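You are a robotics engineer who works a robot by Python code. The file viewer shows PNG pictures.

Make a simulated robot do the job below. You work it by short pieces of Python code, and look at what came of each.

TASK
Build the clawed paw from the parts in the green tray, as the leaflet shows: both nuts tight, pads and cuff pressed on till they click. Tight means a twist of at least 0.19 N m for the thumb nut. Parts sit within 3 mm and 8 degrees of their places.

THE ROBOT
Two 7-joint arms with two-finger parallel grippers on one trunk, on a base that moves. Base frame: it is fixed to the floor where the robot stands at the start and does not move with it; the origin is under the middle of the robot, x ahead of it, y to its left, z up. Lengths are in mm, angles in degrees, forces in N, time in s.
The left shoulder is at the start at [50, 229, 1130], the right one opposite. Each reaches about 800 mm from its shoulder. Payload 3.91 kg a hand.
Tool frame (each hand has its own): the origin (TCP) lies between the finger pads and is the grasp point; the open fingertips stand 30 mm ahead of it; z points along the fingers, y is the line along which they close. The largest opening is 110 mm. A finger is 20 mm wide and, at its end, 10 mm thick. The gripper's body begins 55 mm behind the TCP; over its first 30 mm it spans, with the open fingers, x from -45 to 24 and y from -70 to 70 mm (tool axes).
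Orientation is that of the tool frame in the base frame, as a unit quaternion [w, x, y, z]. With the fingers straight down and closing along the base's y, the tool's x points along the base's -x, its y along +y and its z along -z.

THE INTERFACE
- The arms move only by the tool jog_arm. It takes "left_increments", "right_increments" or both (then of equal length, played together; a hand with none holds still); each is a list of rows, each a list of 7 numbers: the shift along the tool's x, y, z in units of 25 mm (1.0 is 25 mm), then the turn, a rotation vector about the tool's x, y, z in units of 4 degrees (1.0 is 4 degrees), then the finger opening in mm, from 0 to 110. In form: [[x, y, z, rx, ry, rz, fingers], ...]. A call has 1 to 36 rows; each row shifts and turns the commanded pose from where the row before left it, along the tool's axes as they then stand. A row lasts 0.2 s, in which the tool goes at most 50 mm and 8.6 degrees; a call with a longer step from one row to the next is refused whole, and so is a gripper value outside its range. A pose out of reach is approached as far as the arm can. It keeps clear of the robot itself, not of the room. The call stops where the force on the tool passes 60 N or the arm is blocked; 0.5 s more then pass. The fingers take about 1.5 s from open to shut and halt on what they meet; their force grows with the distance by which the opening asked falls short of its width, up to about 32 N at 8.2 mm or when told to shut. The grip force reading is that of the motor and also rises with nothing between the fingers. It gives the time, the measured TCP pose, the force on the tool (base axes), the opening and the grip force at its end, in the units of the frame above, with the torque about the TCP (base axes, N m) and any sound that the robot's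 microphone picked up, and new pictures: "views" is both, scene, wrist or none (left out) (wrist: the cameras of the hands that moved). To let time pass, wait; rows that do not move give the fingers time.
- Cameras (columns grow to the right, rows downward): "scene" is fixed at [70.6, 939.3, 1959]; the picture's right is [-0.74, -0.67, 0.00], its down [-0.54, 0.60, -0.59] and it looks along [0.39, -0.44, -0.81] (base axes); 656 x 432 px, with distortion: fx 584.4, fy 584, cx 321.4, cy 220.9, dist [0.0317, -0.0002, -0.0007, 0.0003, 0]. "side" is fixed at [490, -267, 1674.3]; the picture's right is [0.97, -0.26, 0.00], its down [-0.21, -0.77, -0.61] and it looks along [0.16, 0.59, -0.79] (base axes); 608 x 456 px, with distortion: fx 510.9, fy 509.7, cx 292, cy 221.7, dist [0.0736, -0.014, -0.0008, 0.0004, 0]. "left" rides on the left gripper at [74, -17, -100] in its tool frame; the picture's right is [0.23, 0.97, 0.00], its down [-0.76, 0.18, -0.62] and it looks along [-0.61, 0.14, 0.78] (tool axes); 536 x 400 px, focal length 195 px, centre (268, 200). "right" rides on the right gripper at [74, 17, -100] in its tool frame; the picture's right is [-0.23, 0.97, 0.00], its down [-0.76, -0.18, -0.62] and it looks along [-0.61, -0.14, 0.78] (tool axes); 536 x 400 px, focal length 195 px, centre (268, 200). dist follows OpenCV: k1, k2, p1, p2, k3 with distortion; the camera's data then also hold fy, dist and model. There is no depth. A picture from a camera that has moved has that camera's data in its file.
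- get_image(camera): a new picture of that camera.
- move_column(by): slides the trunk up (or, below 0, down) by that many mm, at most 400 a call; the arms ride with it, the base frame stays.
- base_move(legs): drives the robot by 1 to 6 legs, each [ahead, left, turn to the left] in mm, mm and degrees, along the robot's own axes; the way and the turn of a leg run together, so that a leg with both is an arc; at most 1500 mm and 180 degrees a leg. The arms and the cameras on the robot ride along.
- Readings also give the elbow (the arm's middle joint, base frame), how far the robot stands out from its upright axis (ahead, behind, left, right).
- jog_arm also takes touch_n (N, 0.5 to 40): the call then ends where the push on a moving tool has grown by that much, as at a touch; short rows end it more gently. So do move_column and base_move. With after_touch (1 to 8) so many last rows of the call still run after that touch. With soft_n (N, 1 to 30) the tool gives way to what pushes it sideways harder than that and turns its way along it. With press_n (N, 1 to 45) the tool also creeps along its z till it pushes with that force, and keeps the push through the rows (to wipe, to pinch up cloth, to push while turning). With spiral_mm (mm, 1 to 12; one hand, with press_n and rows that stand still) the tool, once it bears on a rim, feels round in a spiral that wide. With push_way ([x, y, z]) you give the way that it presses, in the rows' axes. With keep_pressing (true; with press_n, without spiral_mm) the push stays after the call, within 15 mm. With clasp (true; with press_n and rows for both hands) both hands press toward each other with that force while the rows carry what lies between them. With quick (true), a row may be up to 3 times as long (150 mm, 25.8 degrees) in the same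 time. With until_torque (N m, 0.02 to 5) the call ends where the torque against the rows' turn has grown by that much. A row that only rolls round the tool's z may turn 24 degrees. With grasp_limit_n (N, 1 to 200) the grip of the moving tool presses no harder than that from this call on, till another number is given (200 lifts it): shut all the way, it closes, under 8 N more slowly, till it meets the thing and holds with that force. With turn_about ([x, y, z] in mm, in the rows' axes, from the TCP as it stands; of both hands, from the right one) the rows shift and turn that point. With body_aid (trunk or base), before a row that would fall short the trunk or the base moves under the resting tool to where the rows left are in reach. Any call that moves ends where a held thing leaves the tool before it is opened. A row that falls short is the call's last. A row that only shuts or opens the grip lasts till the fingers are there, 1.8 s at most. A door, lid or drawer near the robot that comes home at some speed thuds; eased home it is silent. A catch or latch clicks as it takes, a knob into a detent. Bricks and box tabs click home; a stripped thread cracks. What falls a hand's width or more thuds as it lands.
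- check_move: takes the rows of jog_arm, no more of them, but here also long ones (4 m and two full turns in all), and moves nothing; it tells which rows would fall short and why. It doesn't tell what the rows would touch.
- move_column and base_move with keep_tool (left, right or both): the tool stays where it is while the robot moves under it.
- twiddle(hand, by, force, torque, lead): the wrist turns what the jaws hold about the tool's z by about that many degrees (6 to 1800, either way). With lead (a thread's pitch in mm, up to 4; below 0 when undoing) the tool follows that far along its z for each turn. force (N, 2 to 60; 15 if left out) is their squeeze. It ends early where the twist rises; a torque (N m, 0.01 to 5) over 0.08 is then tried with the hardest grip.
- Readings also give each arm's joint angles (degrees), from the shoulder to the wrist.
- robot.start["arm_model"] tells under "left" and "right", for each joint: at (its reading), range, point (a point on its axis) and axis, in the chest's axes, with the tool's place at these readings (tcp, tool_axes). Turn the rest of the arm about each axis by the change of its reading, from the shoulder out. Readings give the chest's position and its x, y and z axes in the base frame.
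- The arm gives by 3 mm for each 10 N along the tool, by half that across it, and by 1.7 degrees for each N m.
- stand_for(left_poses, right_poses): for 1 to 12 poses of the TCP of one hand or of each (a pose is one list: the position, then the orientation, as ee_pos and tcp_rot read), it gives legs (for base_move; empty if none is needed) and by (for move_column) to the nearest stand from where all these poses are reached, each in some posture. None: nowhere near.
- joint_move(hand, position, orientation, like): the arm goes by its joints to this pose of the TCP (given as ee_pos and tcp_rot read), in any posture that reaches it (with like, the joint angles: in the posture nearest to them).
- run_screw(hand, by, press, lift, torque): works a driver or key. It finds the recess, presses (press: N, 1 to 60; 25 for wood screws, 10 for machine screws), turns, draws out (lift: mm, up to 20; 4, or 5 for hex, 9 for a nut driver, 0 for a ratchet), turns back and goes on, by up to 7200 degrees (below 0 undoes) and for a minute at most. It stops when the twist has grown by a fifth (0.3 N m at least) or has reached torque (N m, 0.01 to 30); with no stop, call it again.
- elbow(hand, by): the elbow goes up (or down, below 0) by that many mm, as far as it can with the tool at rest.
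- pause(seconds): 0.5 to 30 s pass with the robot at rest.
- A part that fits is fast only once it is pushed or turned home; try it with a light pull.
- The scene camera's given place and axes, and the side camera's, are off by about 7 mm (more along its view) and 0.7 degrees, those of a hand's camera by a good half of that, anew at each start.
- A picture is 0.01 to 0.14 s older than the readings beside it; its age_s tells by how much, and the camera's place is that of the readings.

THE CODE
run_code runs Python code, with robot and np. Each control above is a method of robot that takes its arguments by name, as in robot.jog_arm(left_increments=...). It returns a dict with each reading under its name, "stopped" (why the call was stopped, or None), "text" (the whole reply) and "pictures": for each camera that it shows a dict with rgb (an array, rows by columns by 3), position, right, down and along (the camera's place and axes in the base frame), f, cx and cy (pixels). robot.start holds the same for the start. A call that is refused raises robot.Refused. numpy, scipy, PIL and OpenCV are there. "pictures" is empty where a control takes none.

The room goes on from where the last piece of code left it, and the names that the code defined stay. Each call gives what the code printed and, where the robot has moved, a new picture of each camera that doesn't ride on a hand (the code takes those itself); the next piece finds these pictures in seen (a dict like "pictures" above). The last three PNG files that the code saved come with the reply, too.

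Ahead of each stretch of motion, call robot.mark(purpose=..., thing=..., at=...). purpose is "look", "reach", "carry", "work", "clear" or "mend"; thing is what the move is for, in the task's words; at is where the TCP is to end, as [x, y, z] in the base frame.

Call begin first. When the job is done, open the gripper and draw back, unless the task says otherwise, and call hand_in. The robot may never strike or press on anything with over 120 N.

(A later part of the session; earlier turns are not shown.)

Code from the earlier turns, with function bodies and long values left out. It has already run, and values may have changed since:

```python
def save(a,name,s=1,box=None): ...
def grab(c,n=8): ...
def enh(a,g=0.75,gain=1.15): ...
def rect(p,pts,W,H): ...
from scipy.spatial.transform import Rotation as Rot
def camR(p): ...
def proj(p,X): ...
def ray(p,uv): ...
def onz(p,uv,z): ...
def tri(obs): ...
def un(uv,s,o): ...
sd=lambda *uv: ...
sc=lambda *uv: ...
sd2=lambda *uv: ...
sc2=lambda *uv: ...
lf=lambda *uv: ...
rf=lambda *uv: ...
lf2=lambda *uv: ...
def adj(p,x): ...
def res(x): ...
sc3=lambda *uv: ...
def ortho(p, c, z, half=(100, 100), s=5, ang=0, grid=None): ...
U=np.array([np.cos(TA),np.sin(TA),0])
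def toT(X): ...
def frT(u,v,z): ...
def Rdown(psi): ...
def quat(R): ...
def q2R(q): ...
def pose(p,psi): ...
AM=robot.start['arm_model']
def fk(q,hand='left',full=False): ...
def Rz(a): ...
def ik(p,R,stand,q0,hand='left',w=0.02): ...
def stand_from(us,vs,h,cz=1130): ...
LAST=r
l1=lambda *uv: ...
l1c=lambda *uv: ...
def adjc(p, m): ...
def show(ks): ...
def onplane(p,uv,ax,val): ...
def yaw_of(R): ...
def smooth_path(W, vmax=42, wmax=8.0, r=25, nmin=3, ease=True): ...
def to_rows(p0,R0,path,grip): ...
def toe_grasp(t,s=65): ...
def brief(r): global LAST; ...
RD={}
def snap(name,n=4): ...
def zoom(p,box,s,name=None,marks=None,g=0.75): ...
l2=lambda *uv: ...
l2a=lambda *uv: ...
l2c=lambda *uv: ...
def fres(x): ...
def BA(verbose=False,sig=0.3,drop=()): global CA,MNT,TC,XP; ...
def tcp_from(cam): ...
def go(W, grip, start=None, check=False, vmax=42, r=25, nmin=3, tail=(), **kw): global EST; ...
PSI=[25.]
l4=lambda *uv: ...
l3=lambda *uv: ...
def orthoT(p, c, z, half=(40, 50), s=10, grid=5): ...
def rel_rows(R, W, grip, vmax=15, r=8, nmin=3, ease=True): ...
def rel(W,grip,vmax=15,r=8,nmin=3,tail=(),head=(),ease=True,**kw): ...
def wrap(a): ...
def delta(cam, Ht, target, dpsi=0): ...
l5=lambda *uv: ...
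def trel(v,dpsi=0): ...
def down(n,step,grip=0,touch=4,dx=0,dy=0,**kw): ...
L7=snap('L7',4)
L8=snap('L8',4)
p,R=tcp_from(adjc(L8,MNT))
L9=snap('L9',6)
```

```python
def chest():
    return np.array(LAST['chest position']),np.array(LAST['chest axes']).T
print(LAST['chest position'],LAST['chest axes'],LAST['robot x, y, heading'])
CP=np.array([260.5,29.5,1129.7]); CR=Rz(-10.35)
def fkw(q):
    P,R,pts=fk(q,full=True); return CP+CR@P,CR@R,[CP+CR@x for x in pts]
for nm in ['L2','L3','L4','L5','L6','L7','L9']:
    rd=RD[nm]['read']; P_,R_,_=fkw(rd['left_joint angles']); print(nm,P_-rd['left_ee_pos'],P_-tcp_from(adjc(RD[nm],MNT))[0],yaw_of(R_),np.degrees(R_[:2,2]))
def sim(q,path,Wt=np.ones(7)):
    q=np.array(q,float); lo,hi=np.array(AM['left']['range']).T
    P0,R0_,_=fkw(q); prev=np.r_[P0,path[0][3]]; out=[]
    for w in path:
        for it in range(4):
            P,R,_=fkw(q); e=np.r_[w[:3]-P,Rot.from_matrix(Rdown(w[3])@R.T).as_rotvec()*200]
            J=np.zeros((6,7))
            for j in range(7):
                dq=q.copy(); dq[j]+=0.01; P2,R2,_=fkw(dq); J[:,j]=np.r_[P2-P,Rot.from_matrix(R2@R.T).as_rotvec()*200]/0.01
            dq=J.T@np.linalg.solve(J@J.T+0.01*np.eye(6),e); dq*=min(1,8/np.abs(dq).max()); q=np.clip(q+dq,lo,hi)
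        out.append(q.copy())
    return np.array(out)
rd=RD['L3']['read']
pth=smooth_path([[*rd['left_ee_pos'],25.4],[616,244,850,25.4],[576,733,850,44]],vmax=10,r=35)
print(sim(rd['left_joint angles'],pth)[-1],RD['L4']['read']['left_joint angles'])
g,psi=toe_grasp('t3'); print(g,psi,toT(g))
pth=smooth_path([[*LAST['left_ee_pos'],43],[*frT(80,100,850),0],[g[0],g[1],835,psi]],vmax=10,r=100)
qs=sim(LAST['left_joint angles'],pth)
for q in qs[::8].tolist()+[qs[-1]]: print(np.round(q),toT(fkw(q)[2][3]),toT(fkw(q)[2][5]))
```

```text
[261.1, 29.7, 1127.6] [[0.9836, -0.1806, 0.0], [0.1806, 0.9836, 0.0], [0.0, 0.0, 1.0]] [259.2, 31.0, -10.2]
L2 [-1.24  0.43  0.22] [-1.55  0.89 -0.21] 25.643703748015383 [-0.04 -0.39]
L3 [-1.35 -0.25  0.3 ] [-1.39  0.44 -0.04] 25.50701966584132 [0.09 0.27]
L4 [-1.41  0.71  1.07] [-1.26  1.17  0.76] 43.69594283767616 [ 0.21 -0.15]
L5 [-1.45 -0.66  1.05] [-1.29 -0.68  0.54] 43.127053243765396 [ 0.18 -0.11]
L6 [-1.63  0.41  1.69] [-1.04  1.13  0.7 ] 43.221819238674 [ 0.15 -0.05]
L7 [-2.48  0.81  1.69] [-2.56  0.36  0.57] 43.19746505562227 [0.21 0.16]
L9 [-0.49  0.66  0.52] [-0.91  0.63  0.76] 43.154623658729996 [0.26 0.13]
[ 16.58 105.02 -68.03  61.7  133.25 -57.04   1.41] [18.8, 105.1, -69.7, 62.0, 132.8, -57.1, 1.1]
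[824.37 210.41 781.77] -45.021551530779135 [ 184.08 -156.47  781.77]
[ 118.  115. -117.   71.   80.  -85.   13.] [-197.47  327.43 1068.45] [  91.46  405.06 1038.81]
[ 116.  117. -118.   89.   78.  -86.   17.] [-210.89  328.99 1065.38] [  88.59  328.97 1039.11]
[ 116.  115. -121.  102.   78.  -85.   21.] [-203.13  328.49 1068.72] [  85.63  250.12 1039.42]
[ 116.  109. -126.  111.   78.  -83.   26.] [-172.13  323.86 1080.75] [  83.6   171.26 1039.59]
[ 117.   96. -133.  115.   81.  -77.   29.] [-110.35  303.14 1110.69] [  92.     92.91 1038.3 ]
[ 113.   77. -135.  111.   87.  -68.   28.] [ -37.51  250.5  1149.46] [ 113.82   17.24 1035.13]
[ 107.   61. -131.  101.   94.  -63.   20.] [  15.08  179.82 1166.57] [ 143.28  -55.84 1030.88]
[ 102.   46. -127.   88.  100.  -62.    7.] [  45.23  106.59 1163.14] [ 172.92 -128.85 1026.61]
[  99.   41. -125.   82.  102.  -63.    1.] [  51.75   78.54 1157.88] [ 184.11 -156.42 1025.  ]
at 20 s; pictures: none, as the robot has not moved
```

```python
hv=g-55*U
W=[[*frT(80,100,850),0],[hv[0],hv[1],840,psi]]
r=go(W,54,r=100)
r=brief(robot.elbow(hand='left',by=-150))
L10=snap('L10',6); save(enh(L10['rgb']),'a.png',3)
c=adjc(L10,MNT); p,R=tcp_from(c); print(p,yaw_of(R),np.degrees(R[:2,2]),hv)
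save(ortho(c,g,781.2,(35,75),10,psi,5),'b.png')
```

```text
t 23.7 p [770.2, 190.0, 839.0] psi -44.92 tilt [-0.04 -0.11] F [0.4, 0.3, -0.3] T [0.0, 0.01, -0.01] w 54.1 gf 0.0 q [96.2, 47.1, -117.1, 96.8, 91.8, -67.1, 13.8] el [610.8, 413.4, 1147.5] cz 1131.7 | stop: None | left joints allow a turn about the tool's z of: [180.0, -160.0]
t 25.5 p [770.9, 190.3, 840.2] psi -44.92 tilt [-0.15 -0.06] F [-0.3, 0.1, 1.0] T [-0.01, 0.02, -0.01] w 54.1 gf 0.0 q [52.8, 45.6, -56.5, 97.2, 65.8, -97.5, 7.9] el [577.7, 416.3, 999.2] cz 1129.0 | stop: None | 
L10 cam in tool [  74.66  -16.99 -100.18]
[770.65 191.3  840.56] -44.87673206586375 [ 0.04 -0.03] [772.24 192.87 781.77]
at 25 s; pictures: scene, side, a.png, b.png
```

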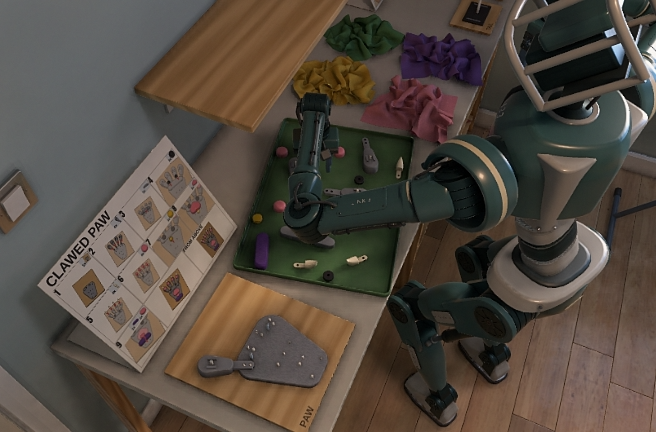

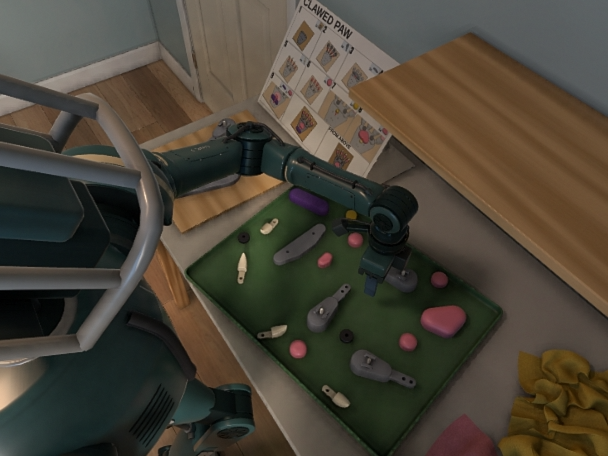

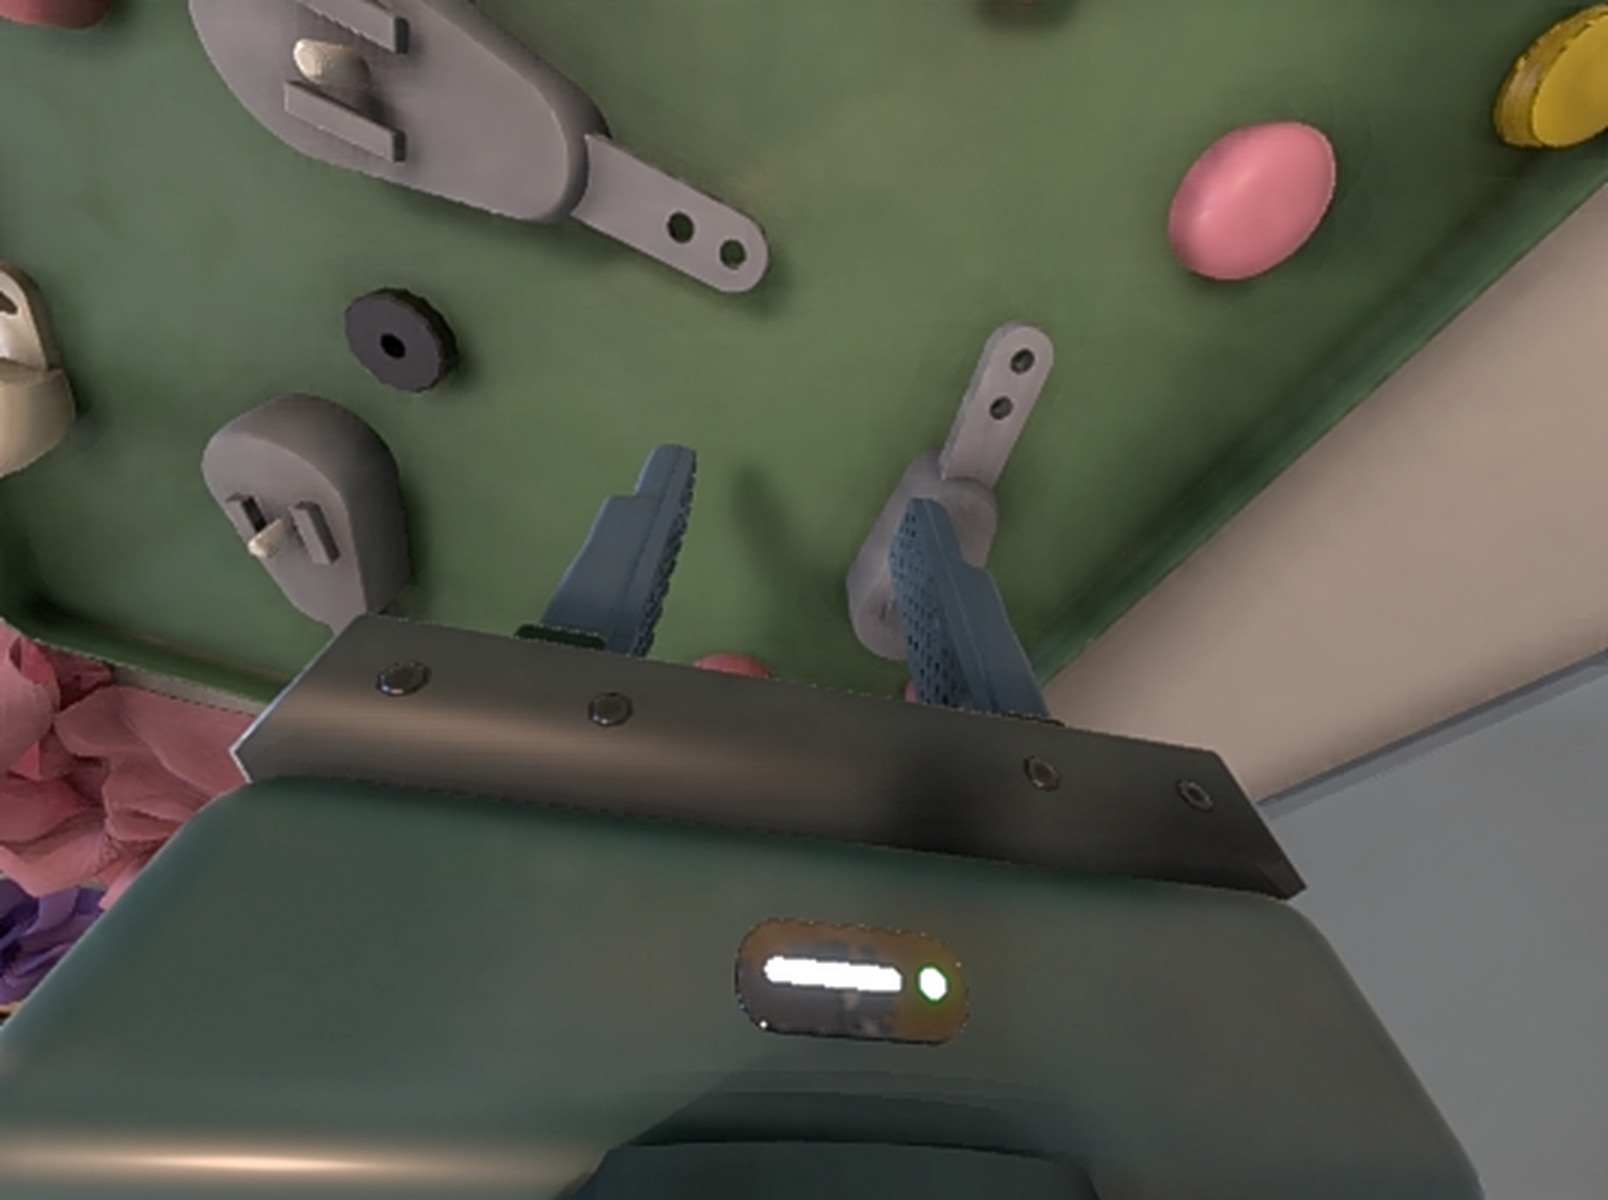

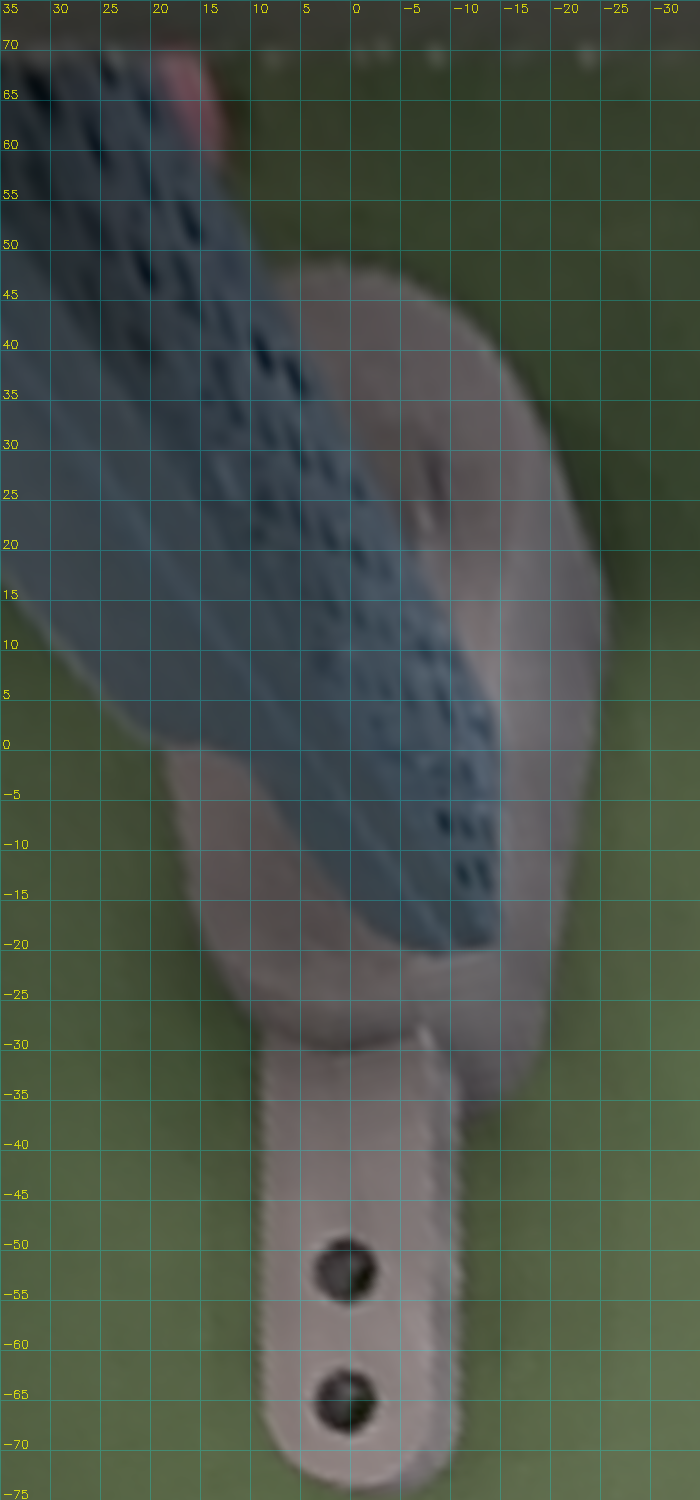

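```python
def est():
    # fused estimate of the TCP: reading and joint angles
    P,R,_=fkw(LAST['left_joint angles']); P=P-[-1.3,0.4,0.6]+[0,0,np.clip(LAST['chest position'][2]-CP[2],-100,100) if abs(LAST['chest position'][2]-CP[2])>3 else 0]
    p=np.array(LAST['left_ee_pos']); Rr=q2R(LAST['left_tcp_rot'])
    return (0.5*(P+p) if np.linalg.norm(P-p)<3.5 else p),Rot.from_matrix([R,Rr]).mean().as_matrix()
robot.mark(purpose='reach',thing='second toe',at=[float(g[0]),float(g[1]),799])
r=go([[g[0],g[1],838,psi],[g[0],g[1],799,psi]],54,start=tcp_from(c),vmax=22,r=10,tail=[[0,0,0,0,0,0,0]])
L11=snap('L11',4); print(est()[0],tcp_from(adjc(L11,MNT))[0])
save(orthoT(L11,(15,0),17.8,(30,62),10),'a.png')
```

```text
t 27.9 p [825.8, 209.8, 798.6] psi -45.43 tilt [-0.09 -0.21] F [0.4, -0.9, 0.6] T [0.03, 0.01, 0.02] w 35.4 gf 32.1 q [53.9, 40.5, -57.9, 79.1, 62.7, -90.9, -4.4] el [589.6, 392.0, 993.4] cz 1129.0 | stop: None | left joints allow a turn about the tool's z of: [170.0, -230.0]
L11 cam in tool [  73.39  -18.04 -100.25]
[826.2  209.79 798.63] [825.77 209.06 799.13]
at 28 s; pictures: scene, side, a.png
```

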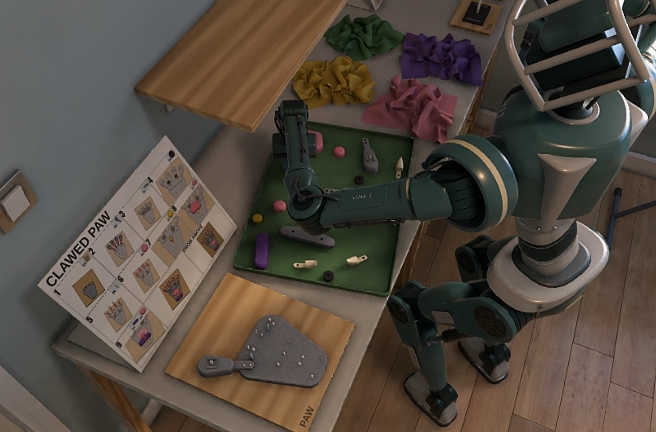

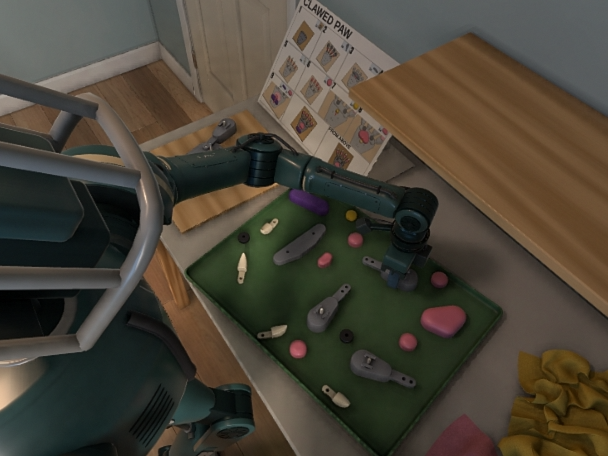

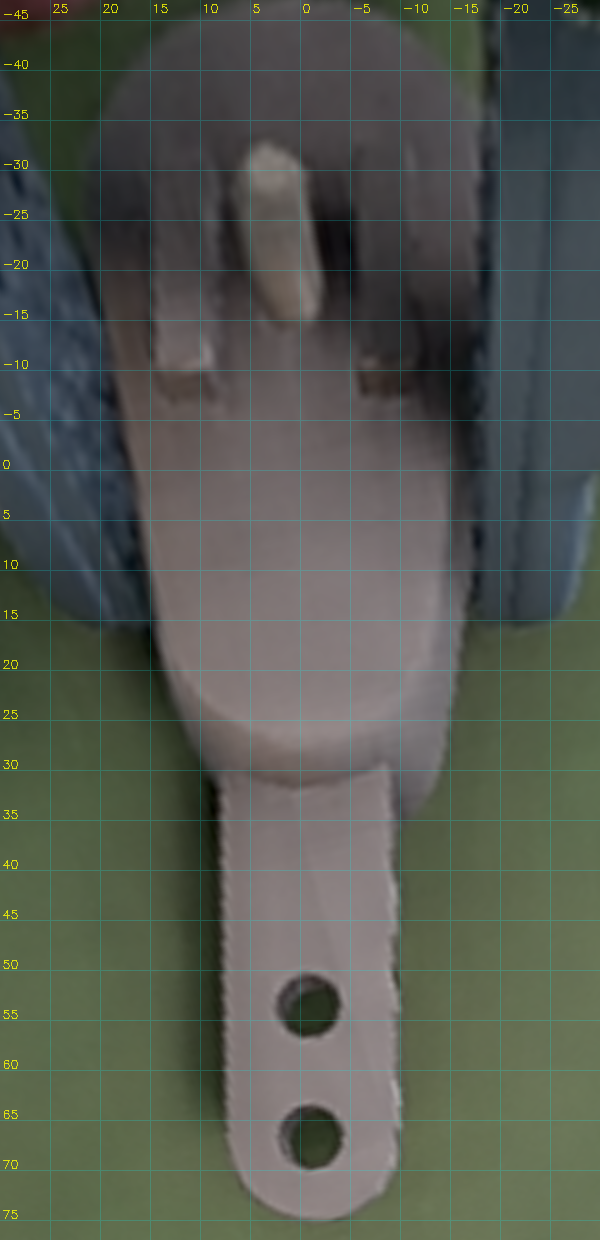

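```python
def dirv_(a): a=np.radians(a); return np.array([np.cos(a),np.sin(a),0])
def tcp_for(Ht,target,psi):
    p=np.array([target[0],target[1],0.])-Rdown(psi)@[Ht[0],Ht[1],0]; return p[:2]
H1=np.array([66.7,-1.1,17.8]); H2=np.array([53.6,-0.85,17.8])
xy=tcp_for(H1,(530.6,640.2),25.8); p0=est()[0]
W=[[p0[0],p0[1],832,-45],[*frT(105,-50,854),-25],[*xy,854,25.8],[*xy,816,25.8]]
pth=smooth_path([[*p0,-45]]+W,vmax=10,r=30); qs=sim(LAST['left_joint angles'],pth); print(np.round(qs[-1]),toT(fkw(qs[-1])[2][3]))
go(W,0,check=True,r=30)
robot.mark(purpose='carry',thing='second toe',at=[*map(float,xy),806])
r=go(W,0,start=est(),r=30)
L12=snap('L12',6); print(est()[0],tcp_from(adjc(L12,MNT))[0],xy)
save(orthoT(L12,(65,-5),est()[0][2]-789,(50,30),16,2.5),'a.png')
```

```text
[ 31. 105. -76.  77. 118. -52.   0.] [-129.45  307.77 1183.51]
17 every row is in reach
t 31.7 p [587.5, 670.4, 816.9] psi 26.01 tilt [-0.15  0.67] F [0.0, 0.1, -0.4] T [-0.02, 0.03, 0.0] w 35.4 gf 32.6 q [31.3, 105.2, -76.9, 77.7, 117.0, -51.5, 1.4] el [377.1, 548.2, 1187.6] cz 1130.8 | stop: None | left joints allow a turn about the tool's z of: [170.0, -190.0]
L12 cam in tool [  71.81  -18.83 -101.12]
[587.88 670.25 816.27] [589.83 669.71 818.01] [590.17 670.22]
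at 32 s; pictures: scene, side, a.png
```

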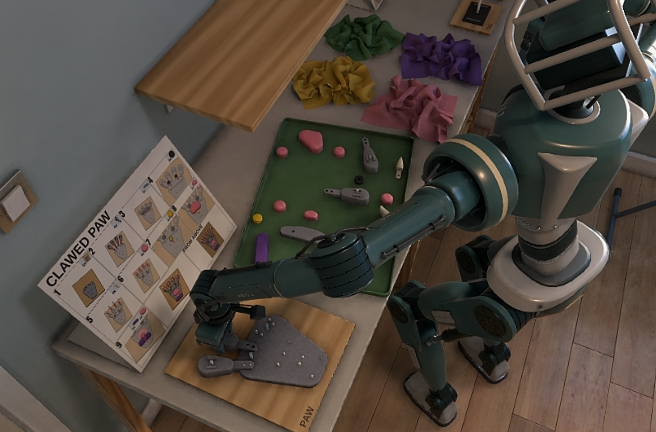

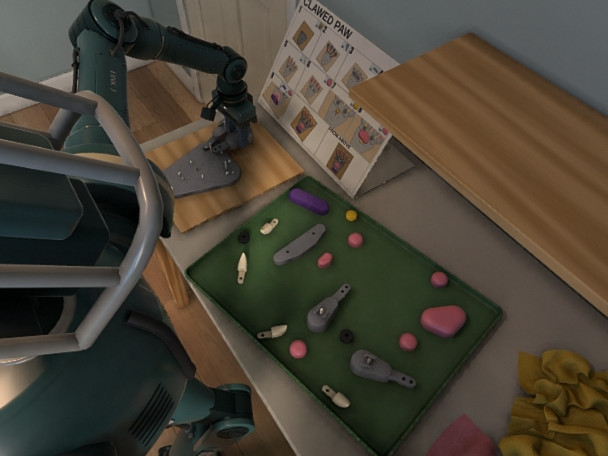

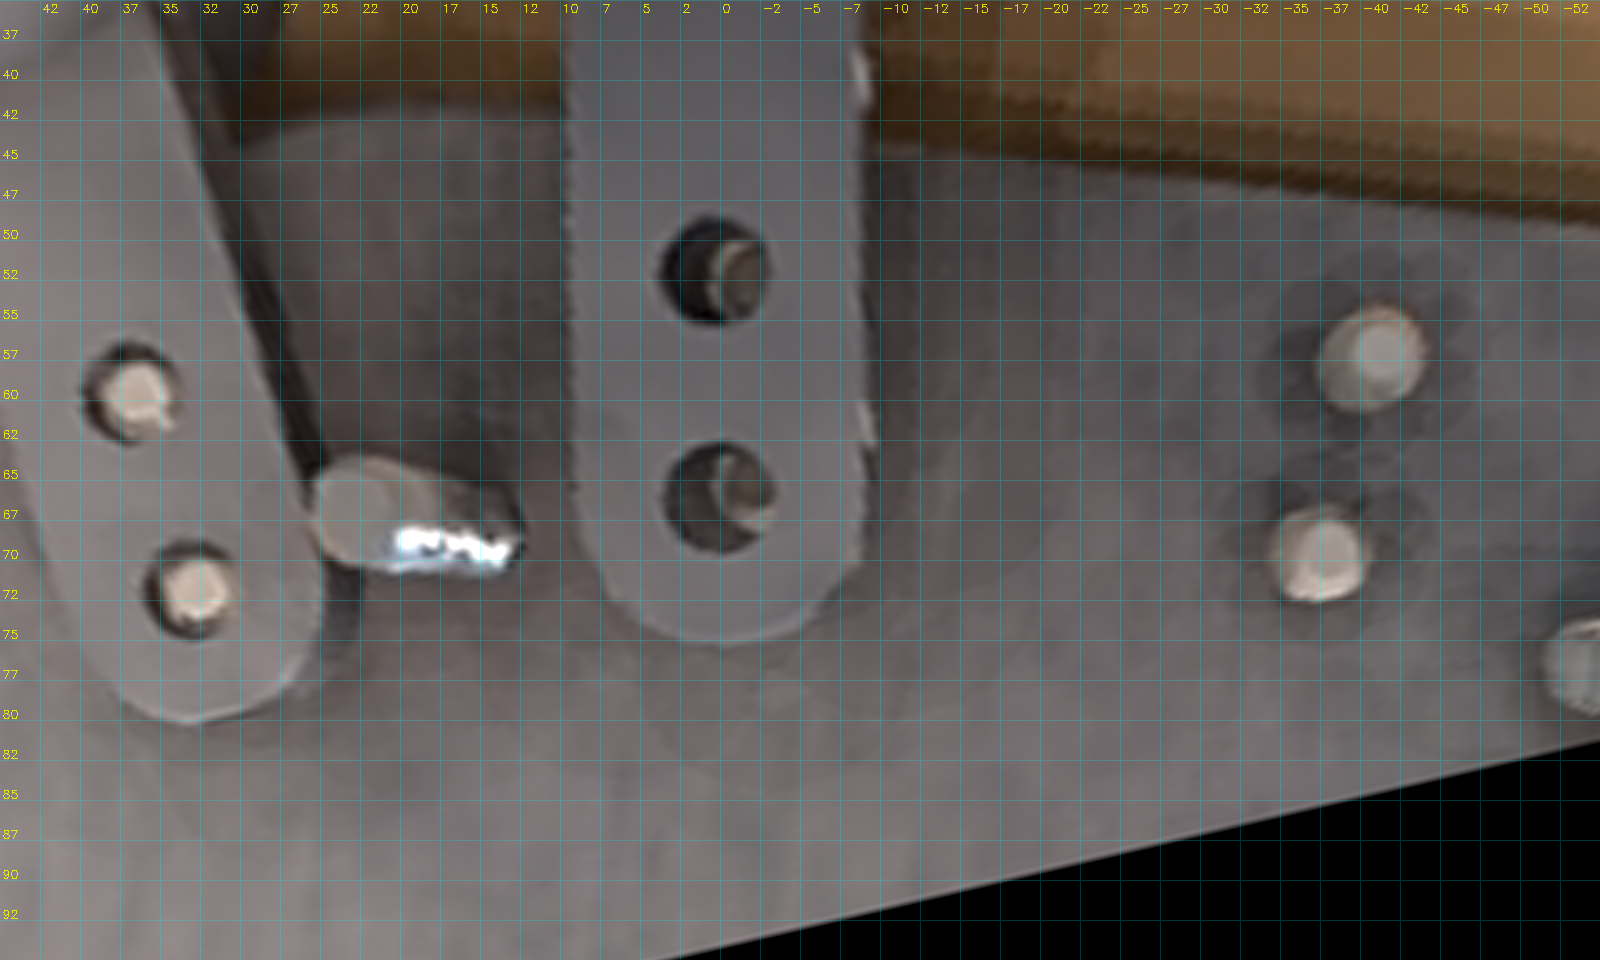

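```python
def insert(dx,dy,total,dpsi=0,first=3.0,step=2.0,touch=5,grip=0,about=None):
    rows=[[dx/25,dy/25,first*0.4/25,0,0,-dpsi/4,grip],[0,0,first*0.6/25,0,0,0,grip]]
    rows+=[[0,0,step/25,0,0,0,grip]]*int(np.ceil((total-first)/step))
    PSI[0]+=dpsi
    return brief(robot.jog_arm(left_increments=rows,touch_n=touch,views='none'))
r=insert(-1.1,-1.2,14)
L13=snap('L13',4); print(est()[0],tcp_from(adjc(L13,MNT))[0])
save(orthoT(L13,(65,-5),est()[0][2]-789,(50,30),16,2.5),'a.png')
```

```text
t 34.1 p [589.7, 670.1, 806.2] psi 25.90 tilt [0.2  0.16] F [-0.4, -0.1, 0.6] T [-0.02, -0.02, -0.03] w 35.4 gf 31.8 q [31.3, 103.7, -77.9, 76.4, 117.8, -50.3, 0.6] el [383.7, 553.0, 1178.6] cz 1130.7 | stop: stopped in row 8 (left hand): the force on the tool changed by as much as was asked; the commanded pose now lies on the row's line, as far along as the tool got | left joints allow a turn about the tool's z of: [170.0, -190.0] / stopped in row 8 (left hand): the force on the tool changed by as much as was asked; the commanded pose now lies on the row's line, as far along as the tool got
L13 cam in tool [  73.19  -18.72 -100.74]
[589.8  670.05 805.32] [590.68 669.24 807.07]
at 34 s; pictures: scene, side, a.png
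```

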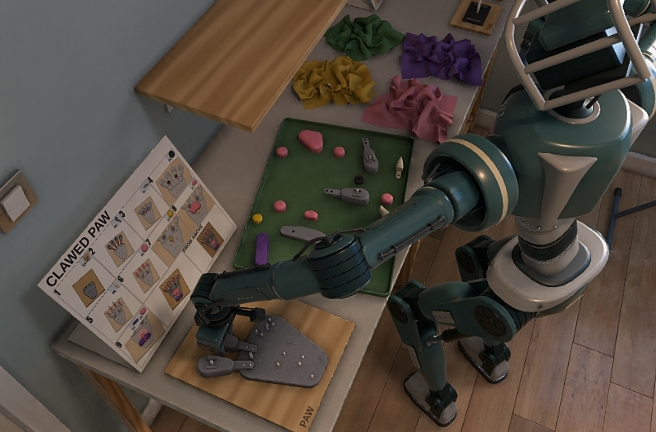

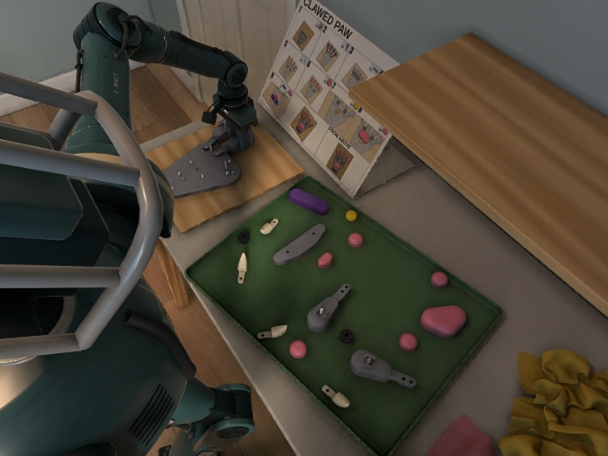

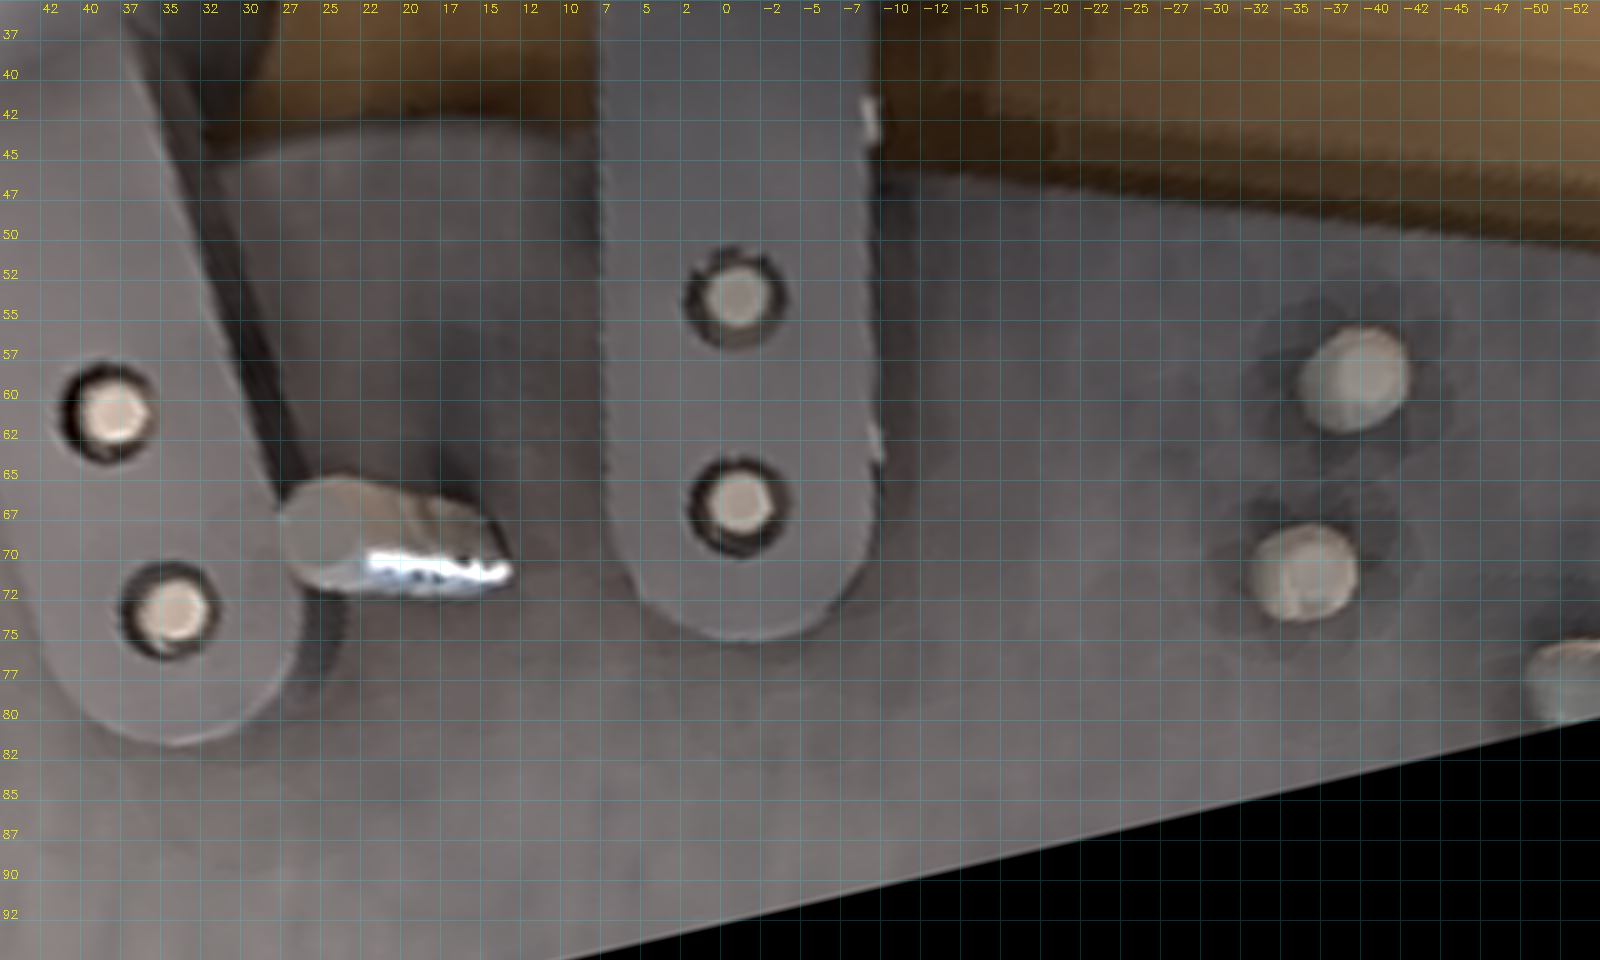

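```python
def to_rows(p0,R0,path,grip,keep=0.5):
    rows=[]; p=np.array(p0,float); R=R0.copy(); n=len(path)
    t0=Rot.from_matrix(R0@Rdown(yaw_of(R0)).T).as_rotvec()   # tilt in base axes
    for i,w in enumerate(path):
        Rn=Rot.from_rotvec(t0*(1-(1-keep)*min(1,(i+1)/min(n,4)))).as_matrix()@Rdown(w[3])
        g_=grip[i] if hasattr(grip,'__len__') else grip
        rows.append([float(v) for v in np.r_[R.T@(w[:3]-p)/25,Rot.from_matrix(R.T@Rn).as_rotvec(degrees=True)/4,g_]])
        p=w[:3]; R=Rn
    return rows
def release_lift(open_to,z,thing):
    p0=est()[0]
    robot.mark(purpose='clear',thing=thing,at=[float(p0[0]),float(p0[1]),z])
    return brief(robot.jog_arm(left_increments=[[0,0,0,0,0,0,open_to]],views='none'))
g,psi=toe_grasp('t2'); print(g,psi)
release_lift(45,854,'second toe')
p0=est()[0]
W=[[p0[0],p0[1],856,PSI[0]],[g[0],g[1],856,psi],[g[0],g[1],799,psi]]
rows=go(W,45,check=True,r=18)
pth=smooth_path([[*p0,PSI[0]]]+W,vmax=10,r=18); qs=sim(LAST['left_joint angles'],pth); print(np.round(qs[-1]),toT(fkw(qs[-1])[2][3]))
robot.mark(purpose='reach',thing='third toe',at=[float(g[0]),float(g[1]),799])
r=go(W,lambda n:[45]*5+[56]*(n-5),start=est(),r=18,tail=[[0,0,0,0,0,0,0]])
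L14=snap('L14',4); print(est()[0],tcp_from(adjc(L14,MNT))[0])
save(orthoT(L14,(15,0),17.8,(30,62),10),'a.png')
```

```text
[663.45 169.73 781.55] -146.34162907104806
t 34.6 p [589.7, 670.0, 806.1] psi 25.90 tilt [0.2  0.16] F [0.1, -0.5, -0.1] T [0.0, 0.02, -0.02] w 45.4 gf 0.1 q [31.3, 103.7, -77.9, 76.4, 117.8, -50.3, 0.6] el [383.7, 553.0, 1178.6] cz 1130.8 | stop: None | left joints allow a turn about the tool's z of: [170.0, -190.0]
26 every row is in reach
[ 43.  51. -62. 117.  60. -93. -77.] [-11.61 155.3  981.98]
t 40.9 p [662.3, 168.4, 795.4] psi -146.54 tilt [-0.02  0.47] F [-0.7, -0.1, 0.5] T [0.02, -0.03, -0.04] w 34.4 gf 31.8 q [41.5, 49.8, -60.9, 117.3, 59.0, -94.1, -77.6] el [540.7, 441.7, 977.9] cz 1130.8 | stop: None | left joints allow a turn about the tool's z of: [100.0, -270.0]
L14 cam in tool [  73.12  -16.93 -101.98]
[662.61 168.39 795.01] [661.94 167.77 797.49]
at 41 s; pictures: scene, side, a.png
```

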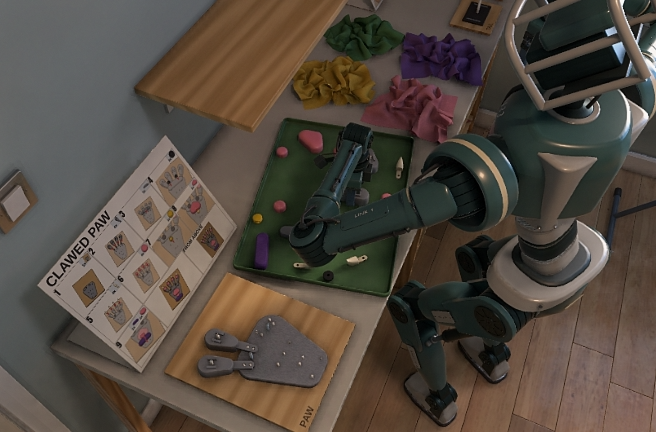

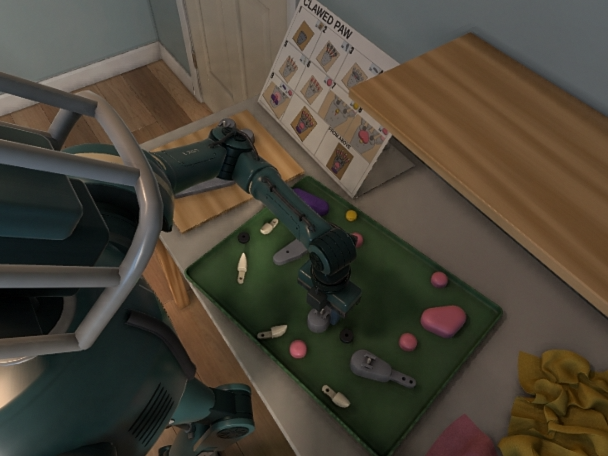

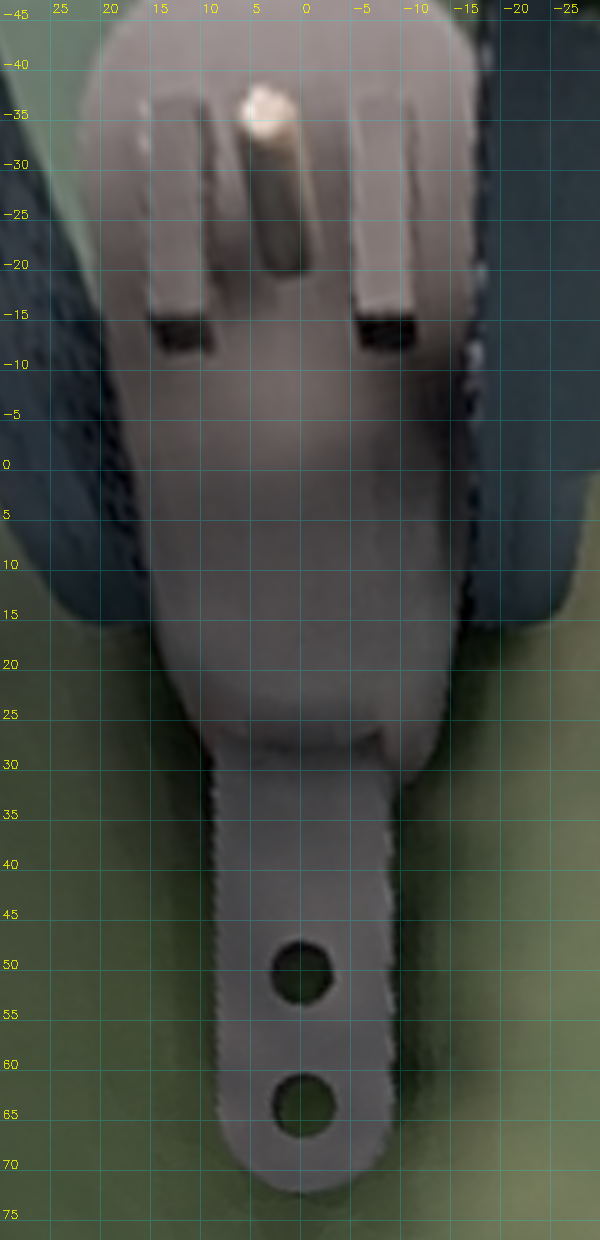

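```python
TILT=np.array([-0.05,0.36])   # estimated lean of the commanded tool axis (deg, base x and y)
def tiltR(t): return Rot.from_rotvec(np.radians([t[1],-t[0],0])).as_matrix()
print(np.degrees((tiltR(TILT)@Rdown(20))[:2,2]))
def Rcmd(): return tiltR(TILT)@Rdown(yaw_of(est()[1]))
def to_rows(p0,R0,path,grip):
    rows=[]; p=np.array(p0,float); n=len(path); R=tiltR(TILT)@Rdown(yaw_of(R0))
    for i,w in enumerate(path):
        Rn=tiltR(TILT*(1-min(1,(i+1)/min(n,3))))@Rdown(w[3])
        g_=grip[i] if hasattr(grip,'__len__') else grip
        rows.append([float(v) for v in np.r_[R.T@(w[:3]-p)/25,Rot.from_matrix(R.T@Rn).as_rotvec(degrees=True)/4,g_]])
        p=w[:3]; R=Rn
    return rows
_go=go
def go(W,grip,check=False,**kw):
    global TILT
    kw.setdefault('start',est())
    r=_go(W,grip,check=check,**kw)
    if not check: TILT=0.15*np.degrees(est()[1][:2,2])
    return r
H1=np.array([63.7,-0.66,15]); H2=np.array([50.8,-0.56,15])
xy=tcp_for(H1,(542.0,606.0),10.5); p0=est()[0]
W=[[p0[0],p0[1],852,PSI[0]],[*xy,852,10.5],[*xy,813.5,10.5]]
go(W,0,check=True,r=22)
robot.mark(purpose='carry',thing='third toe',at=[*map(float,xy),803])
r=go(W,0,r=22)
L15=snap('L15',6); print(est()[0],tcp_from(adjc(L15,MNT))[0],xy)
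save(orthoT(L15,(65,-5),est()[0][2]-789,(50,30),16,2.5),'a.png')
```

```text
[-0.05  0.36]
24 every row is in reach
t 46.2 p [603.5, 619.1, 815.2] psi 10.56 tilt [ 0.15 -0.33] F [0.3, -0.5, 0.4] T [0.0, 0.04, 0.0] w 34.3 gf 32.0 q [27.7, 106.2, -71.5, 87.4, 111.6, -49.7, -3.2] el [381.8, 546.9, 1195.9] cz 1130.3 | stop: None | left joints allow a turn about the tool's z of: [170.0, -180.0]
L15 cam in tool [ 73.65 -16.67 -99.61]
[603.61 619.42 814.61] [603.13 619.57 814.63] [604.51 618.26]
at 46 s; pictures: scene, side, a.png
```

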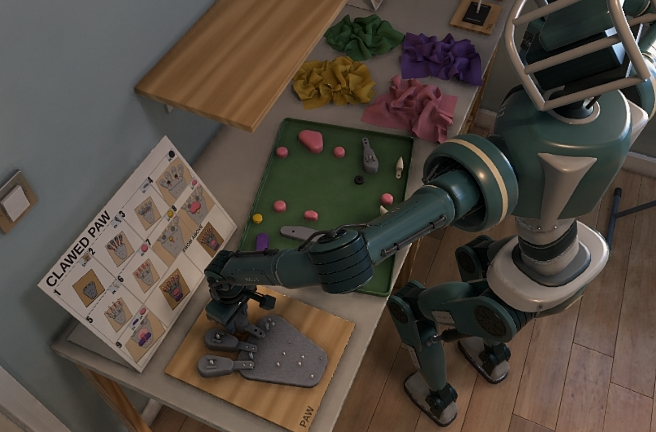

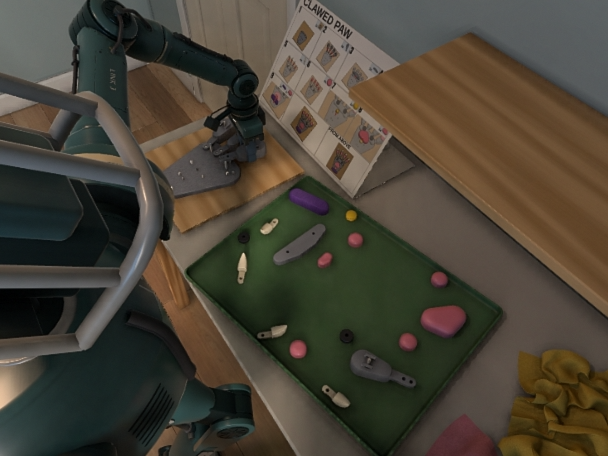

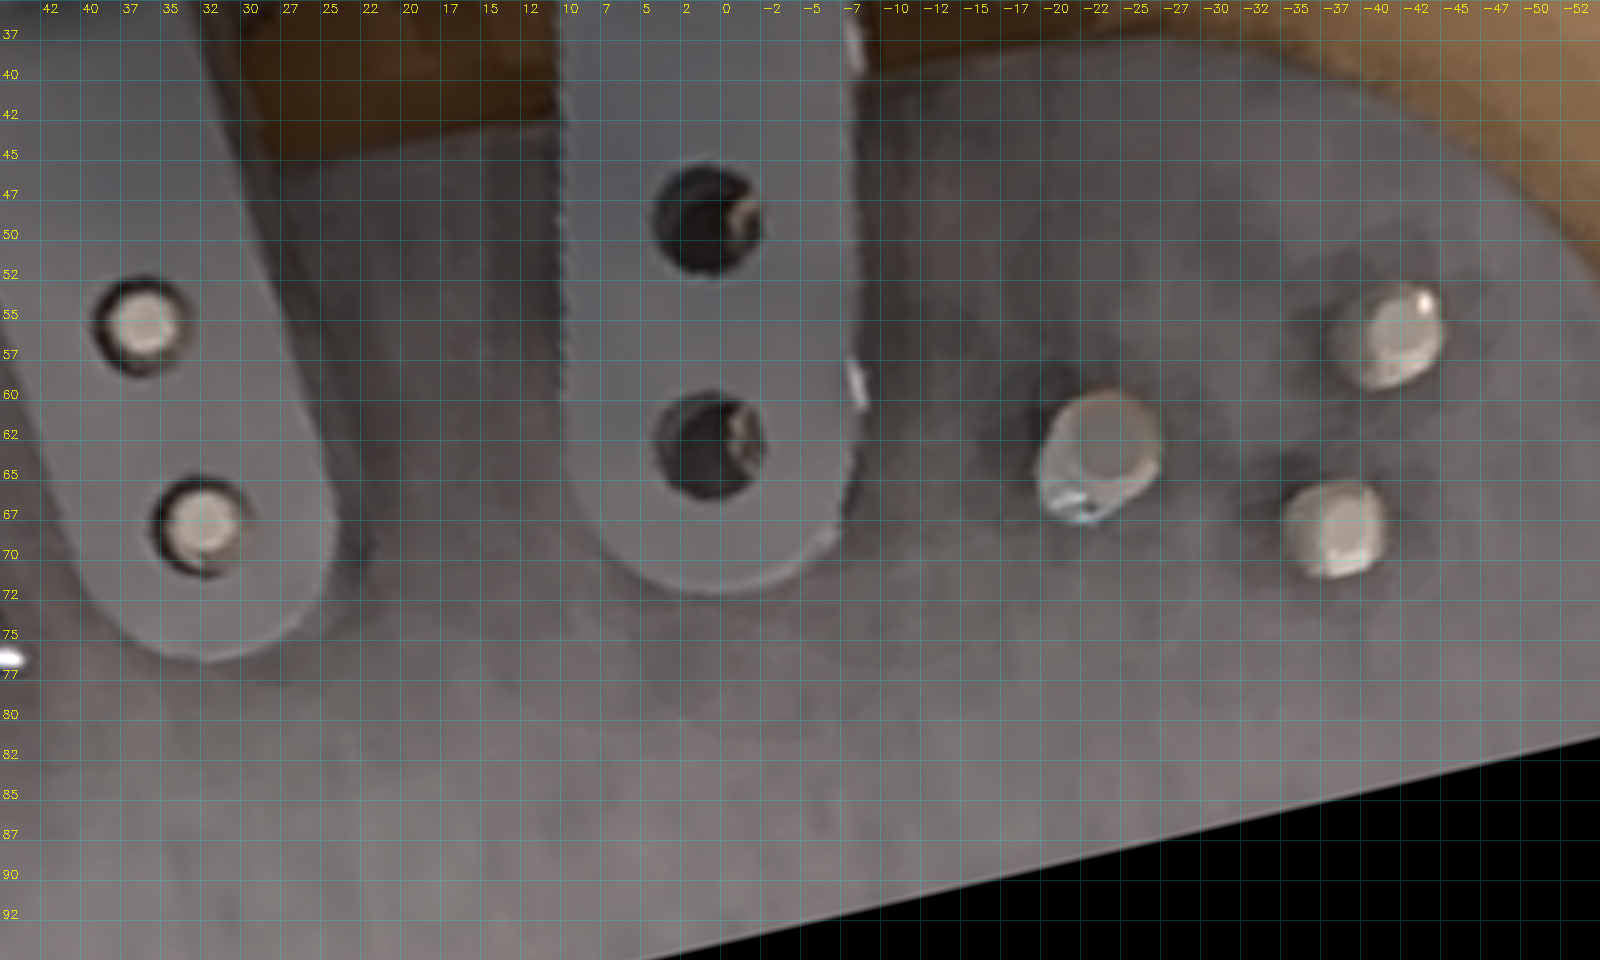

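```python
def insert(dx,dy,total,dpsi=0,first=3.0,step=2.0,touch=5,grip=0):
    rows=[[0.7*dx/25,0.7*dy/25,first*0.2/25,0,0,-dpsi/4,grip],[0.3*dx/25,0.3*dy/25,first*0.3/25,0,0,0,grip],[0,0,first*0.5/25,0,0,0,grip]]
    rows+=[[0,0,step/25,0,0,0,grip]]*int(np.ceil((total-first)/step))
    PSI[0]+=dpsi
    return brief(robot.jog_arm(left_increments=rows,touch_n=touch,views='none'))
r=insert(-1.4,-2.6,16)
L16=snap('L16',4); print(est()[0],tcp_from(adjc(L16,MNT))[0])
save(orthoT(L16,(65,-5),est()[0][2]-789,(50,30),16,2.5),'a.png')
```

```text
t 48.7 p [606.4, 616.9, 803.8] psi 10.44 tilt [ 0.15 -0.33] F [0.6, 0.7, 1.7] T [0.0, -0.01, 0.02] w 34.3 gf 31.9 q [27.3, 104.8, -71.8, 86.8, 110.9, -48.7, -2.6] el [385.9, 547.3, 1187.6] cz 1130.3 | stop: stopped in row 10 (left hand): the force on the tool changed by as much as was asked; the commanded pose now lies on the row's line, as far along as the tool got | left joints allow a turn about the tool's z of: [170.0, -200.0] / stopped in row 10 (left hand): the force on the tool changed by as much as was asked; the commanded pose now lies on the row's line, as far along as the tool got
L16 cam in tool [  73.88  -17.18 -100.7 ]
[605.96 617.29 803.7 ] [605.99 616.98 804.44]
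at 49 s; pictures: scene, side, a.png
```

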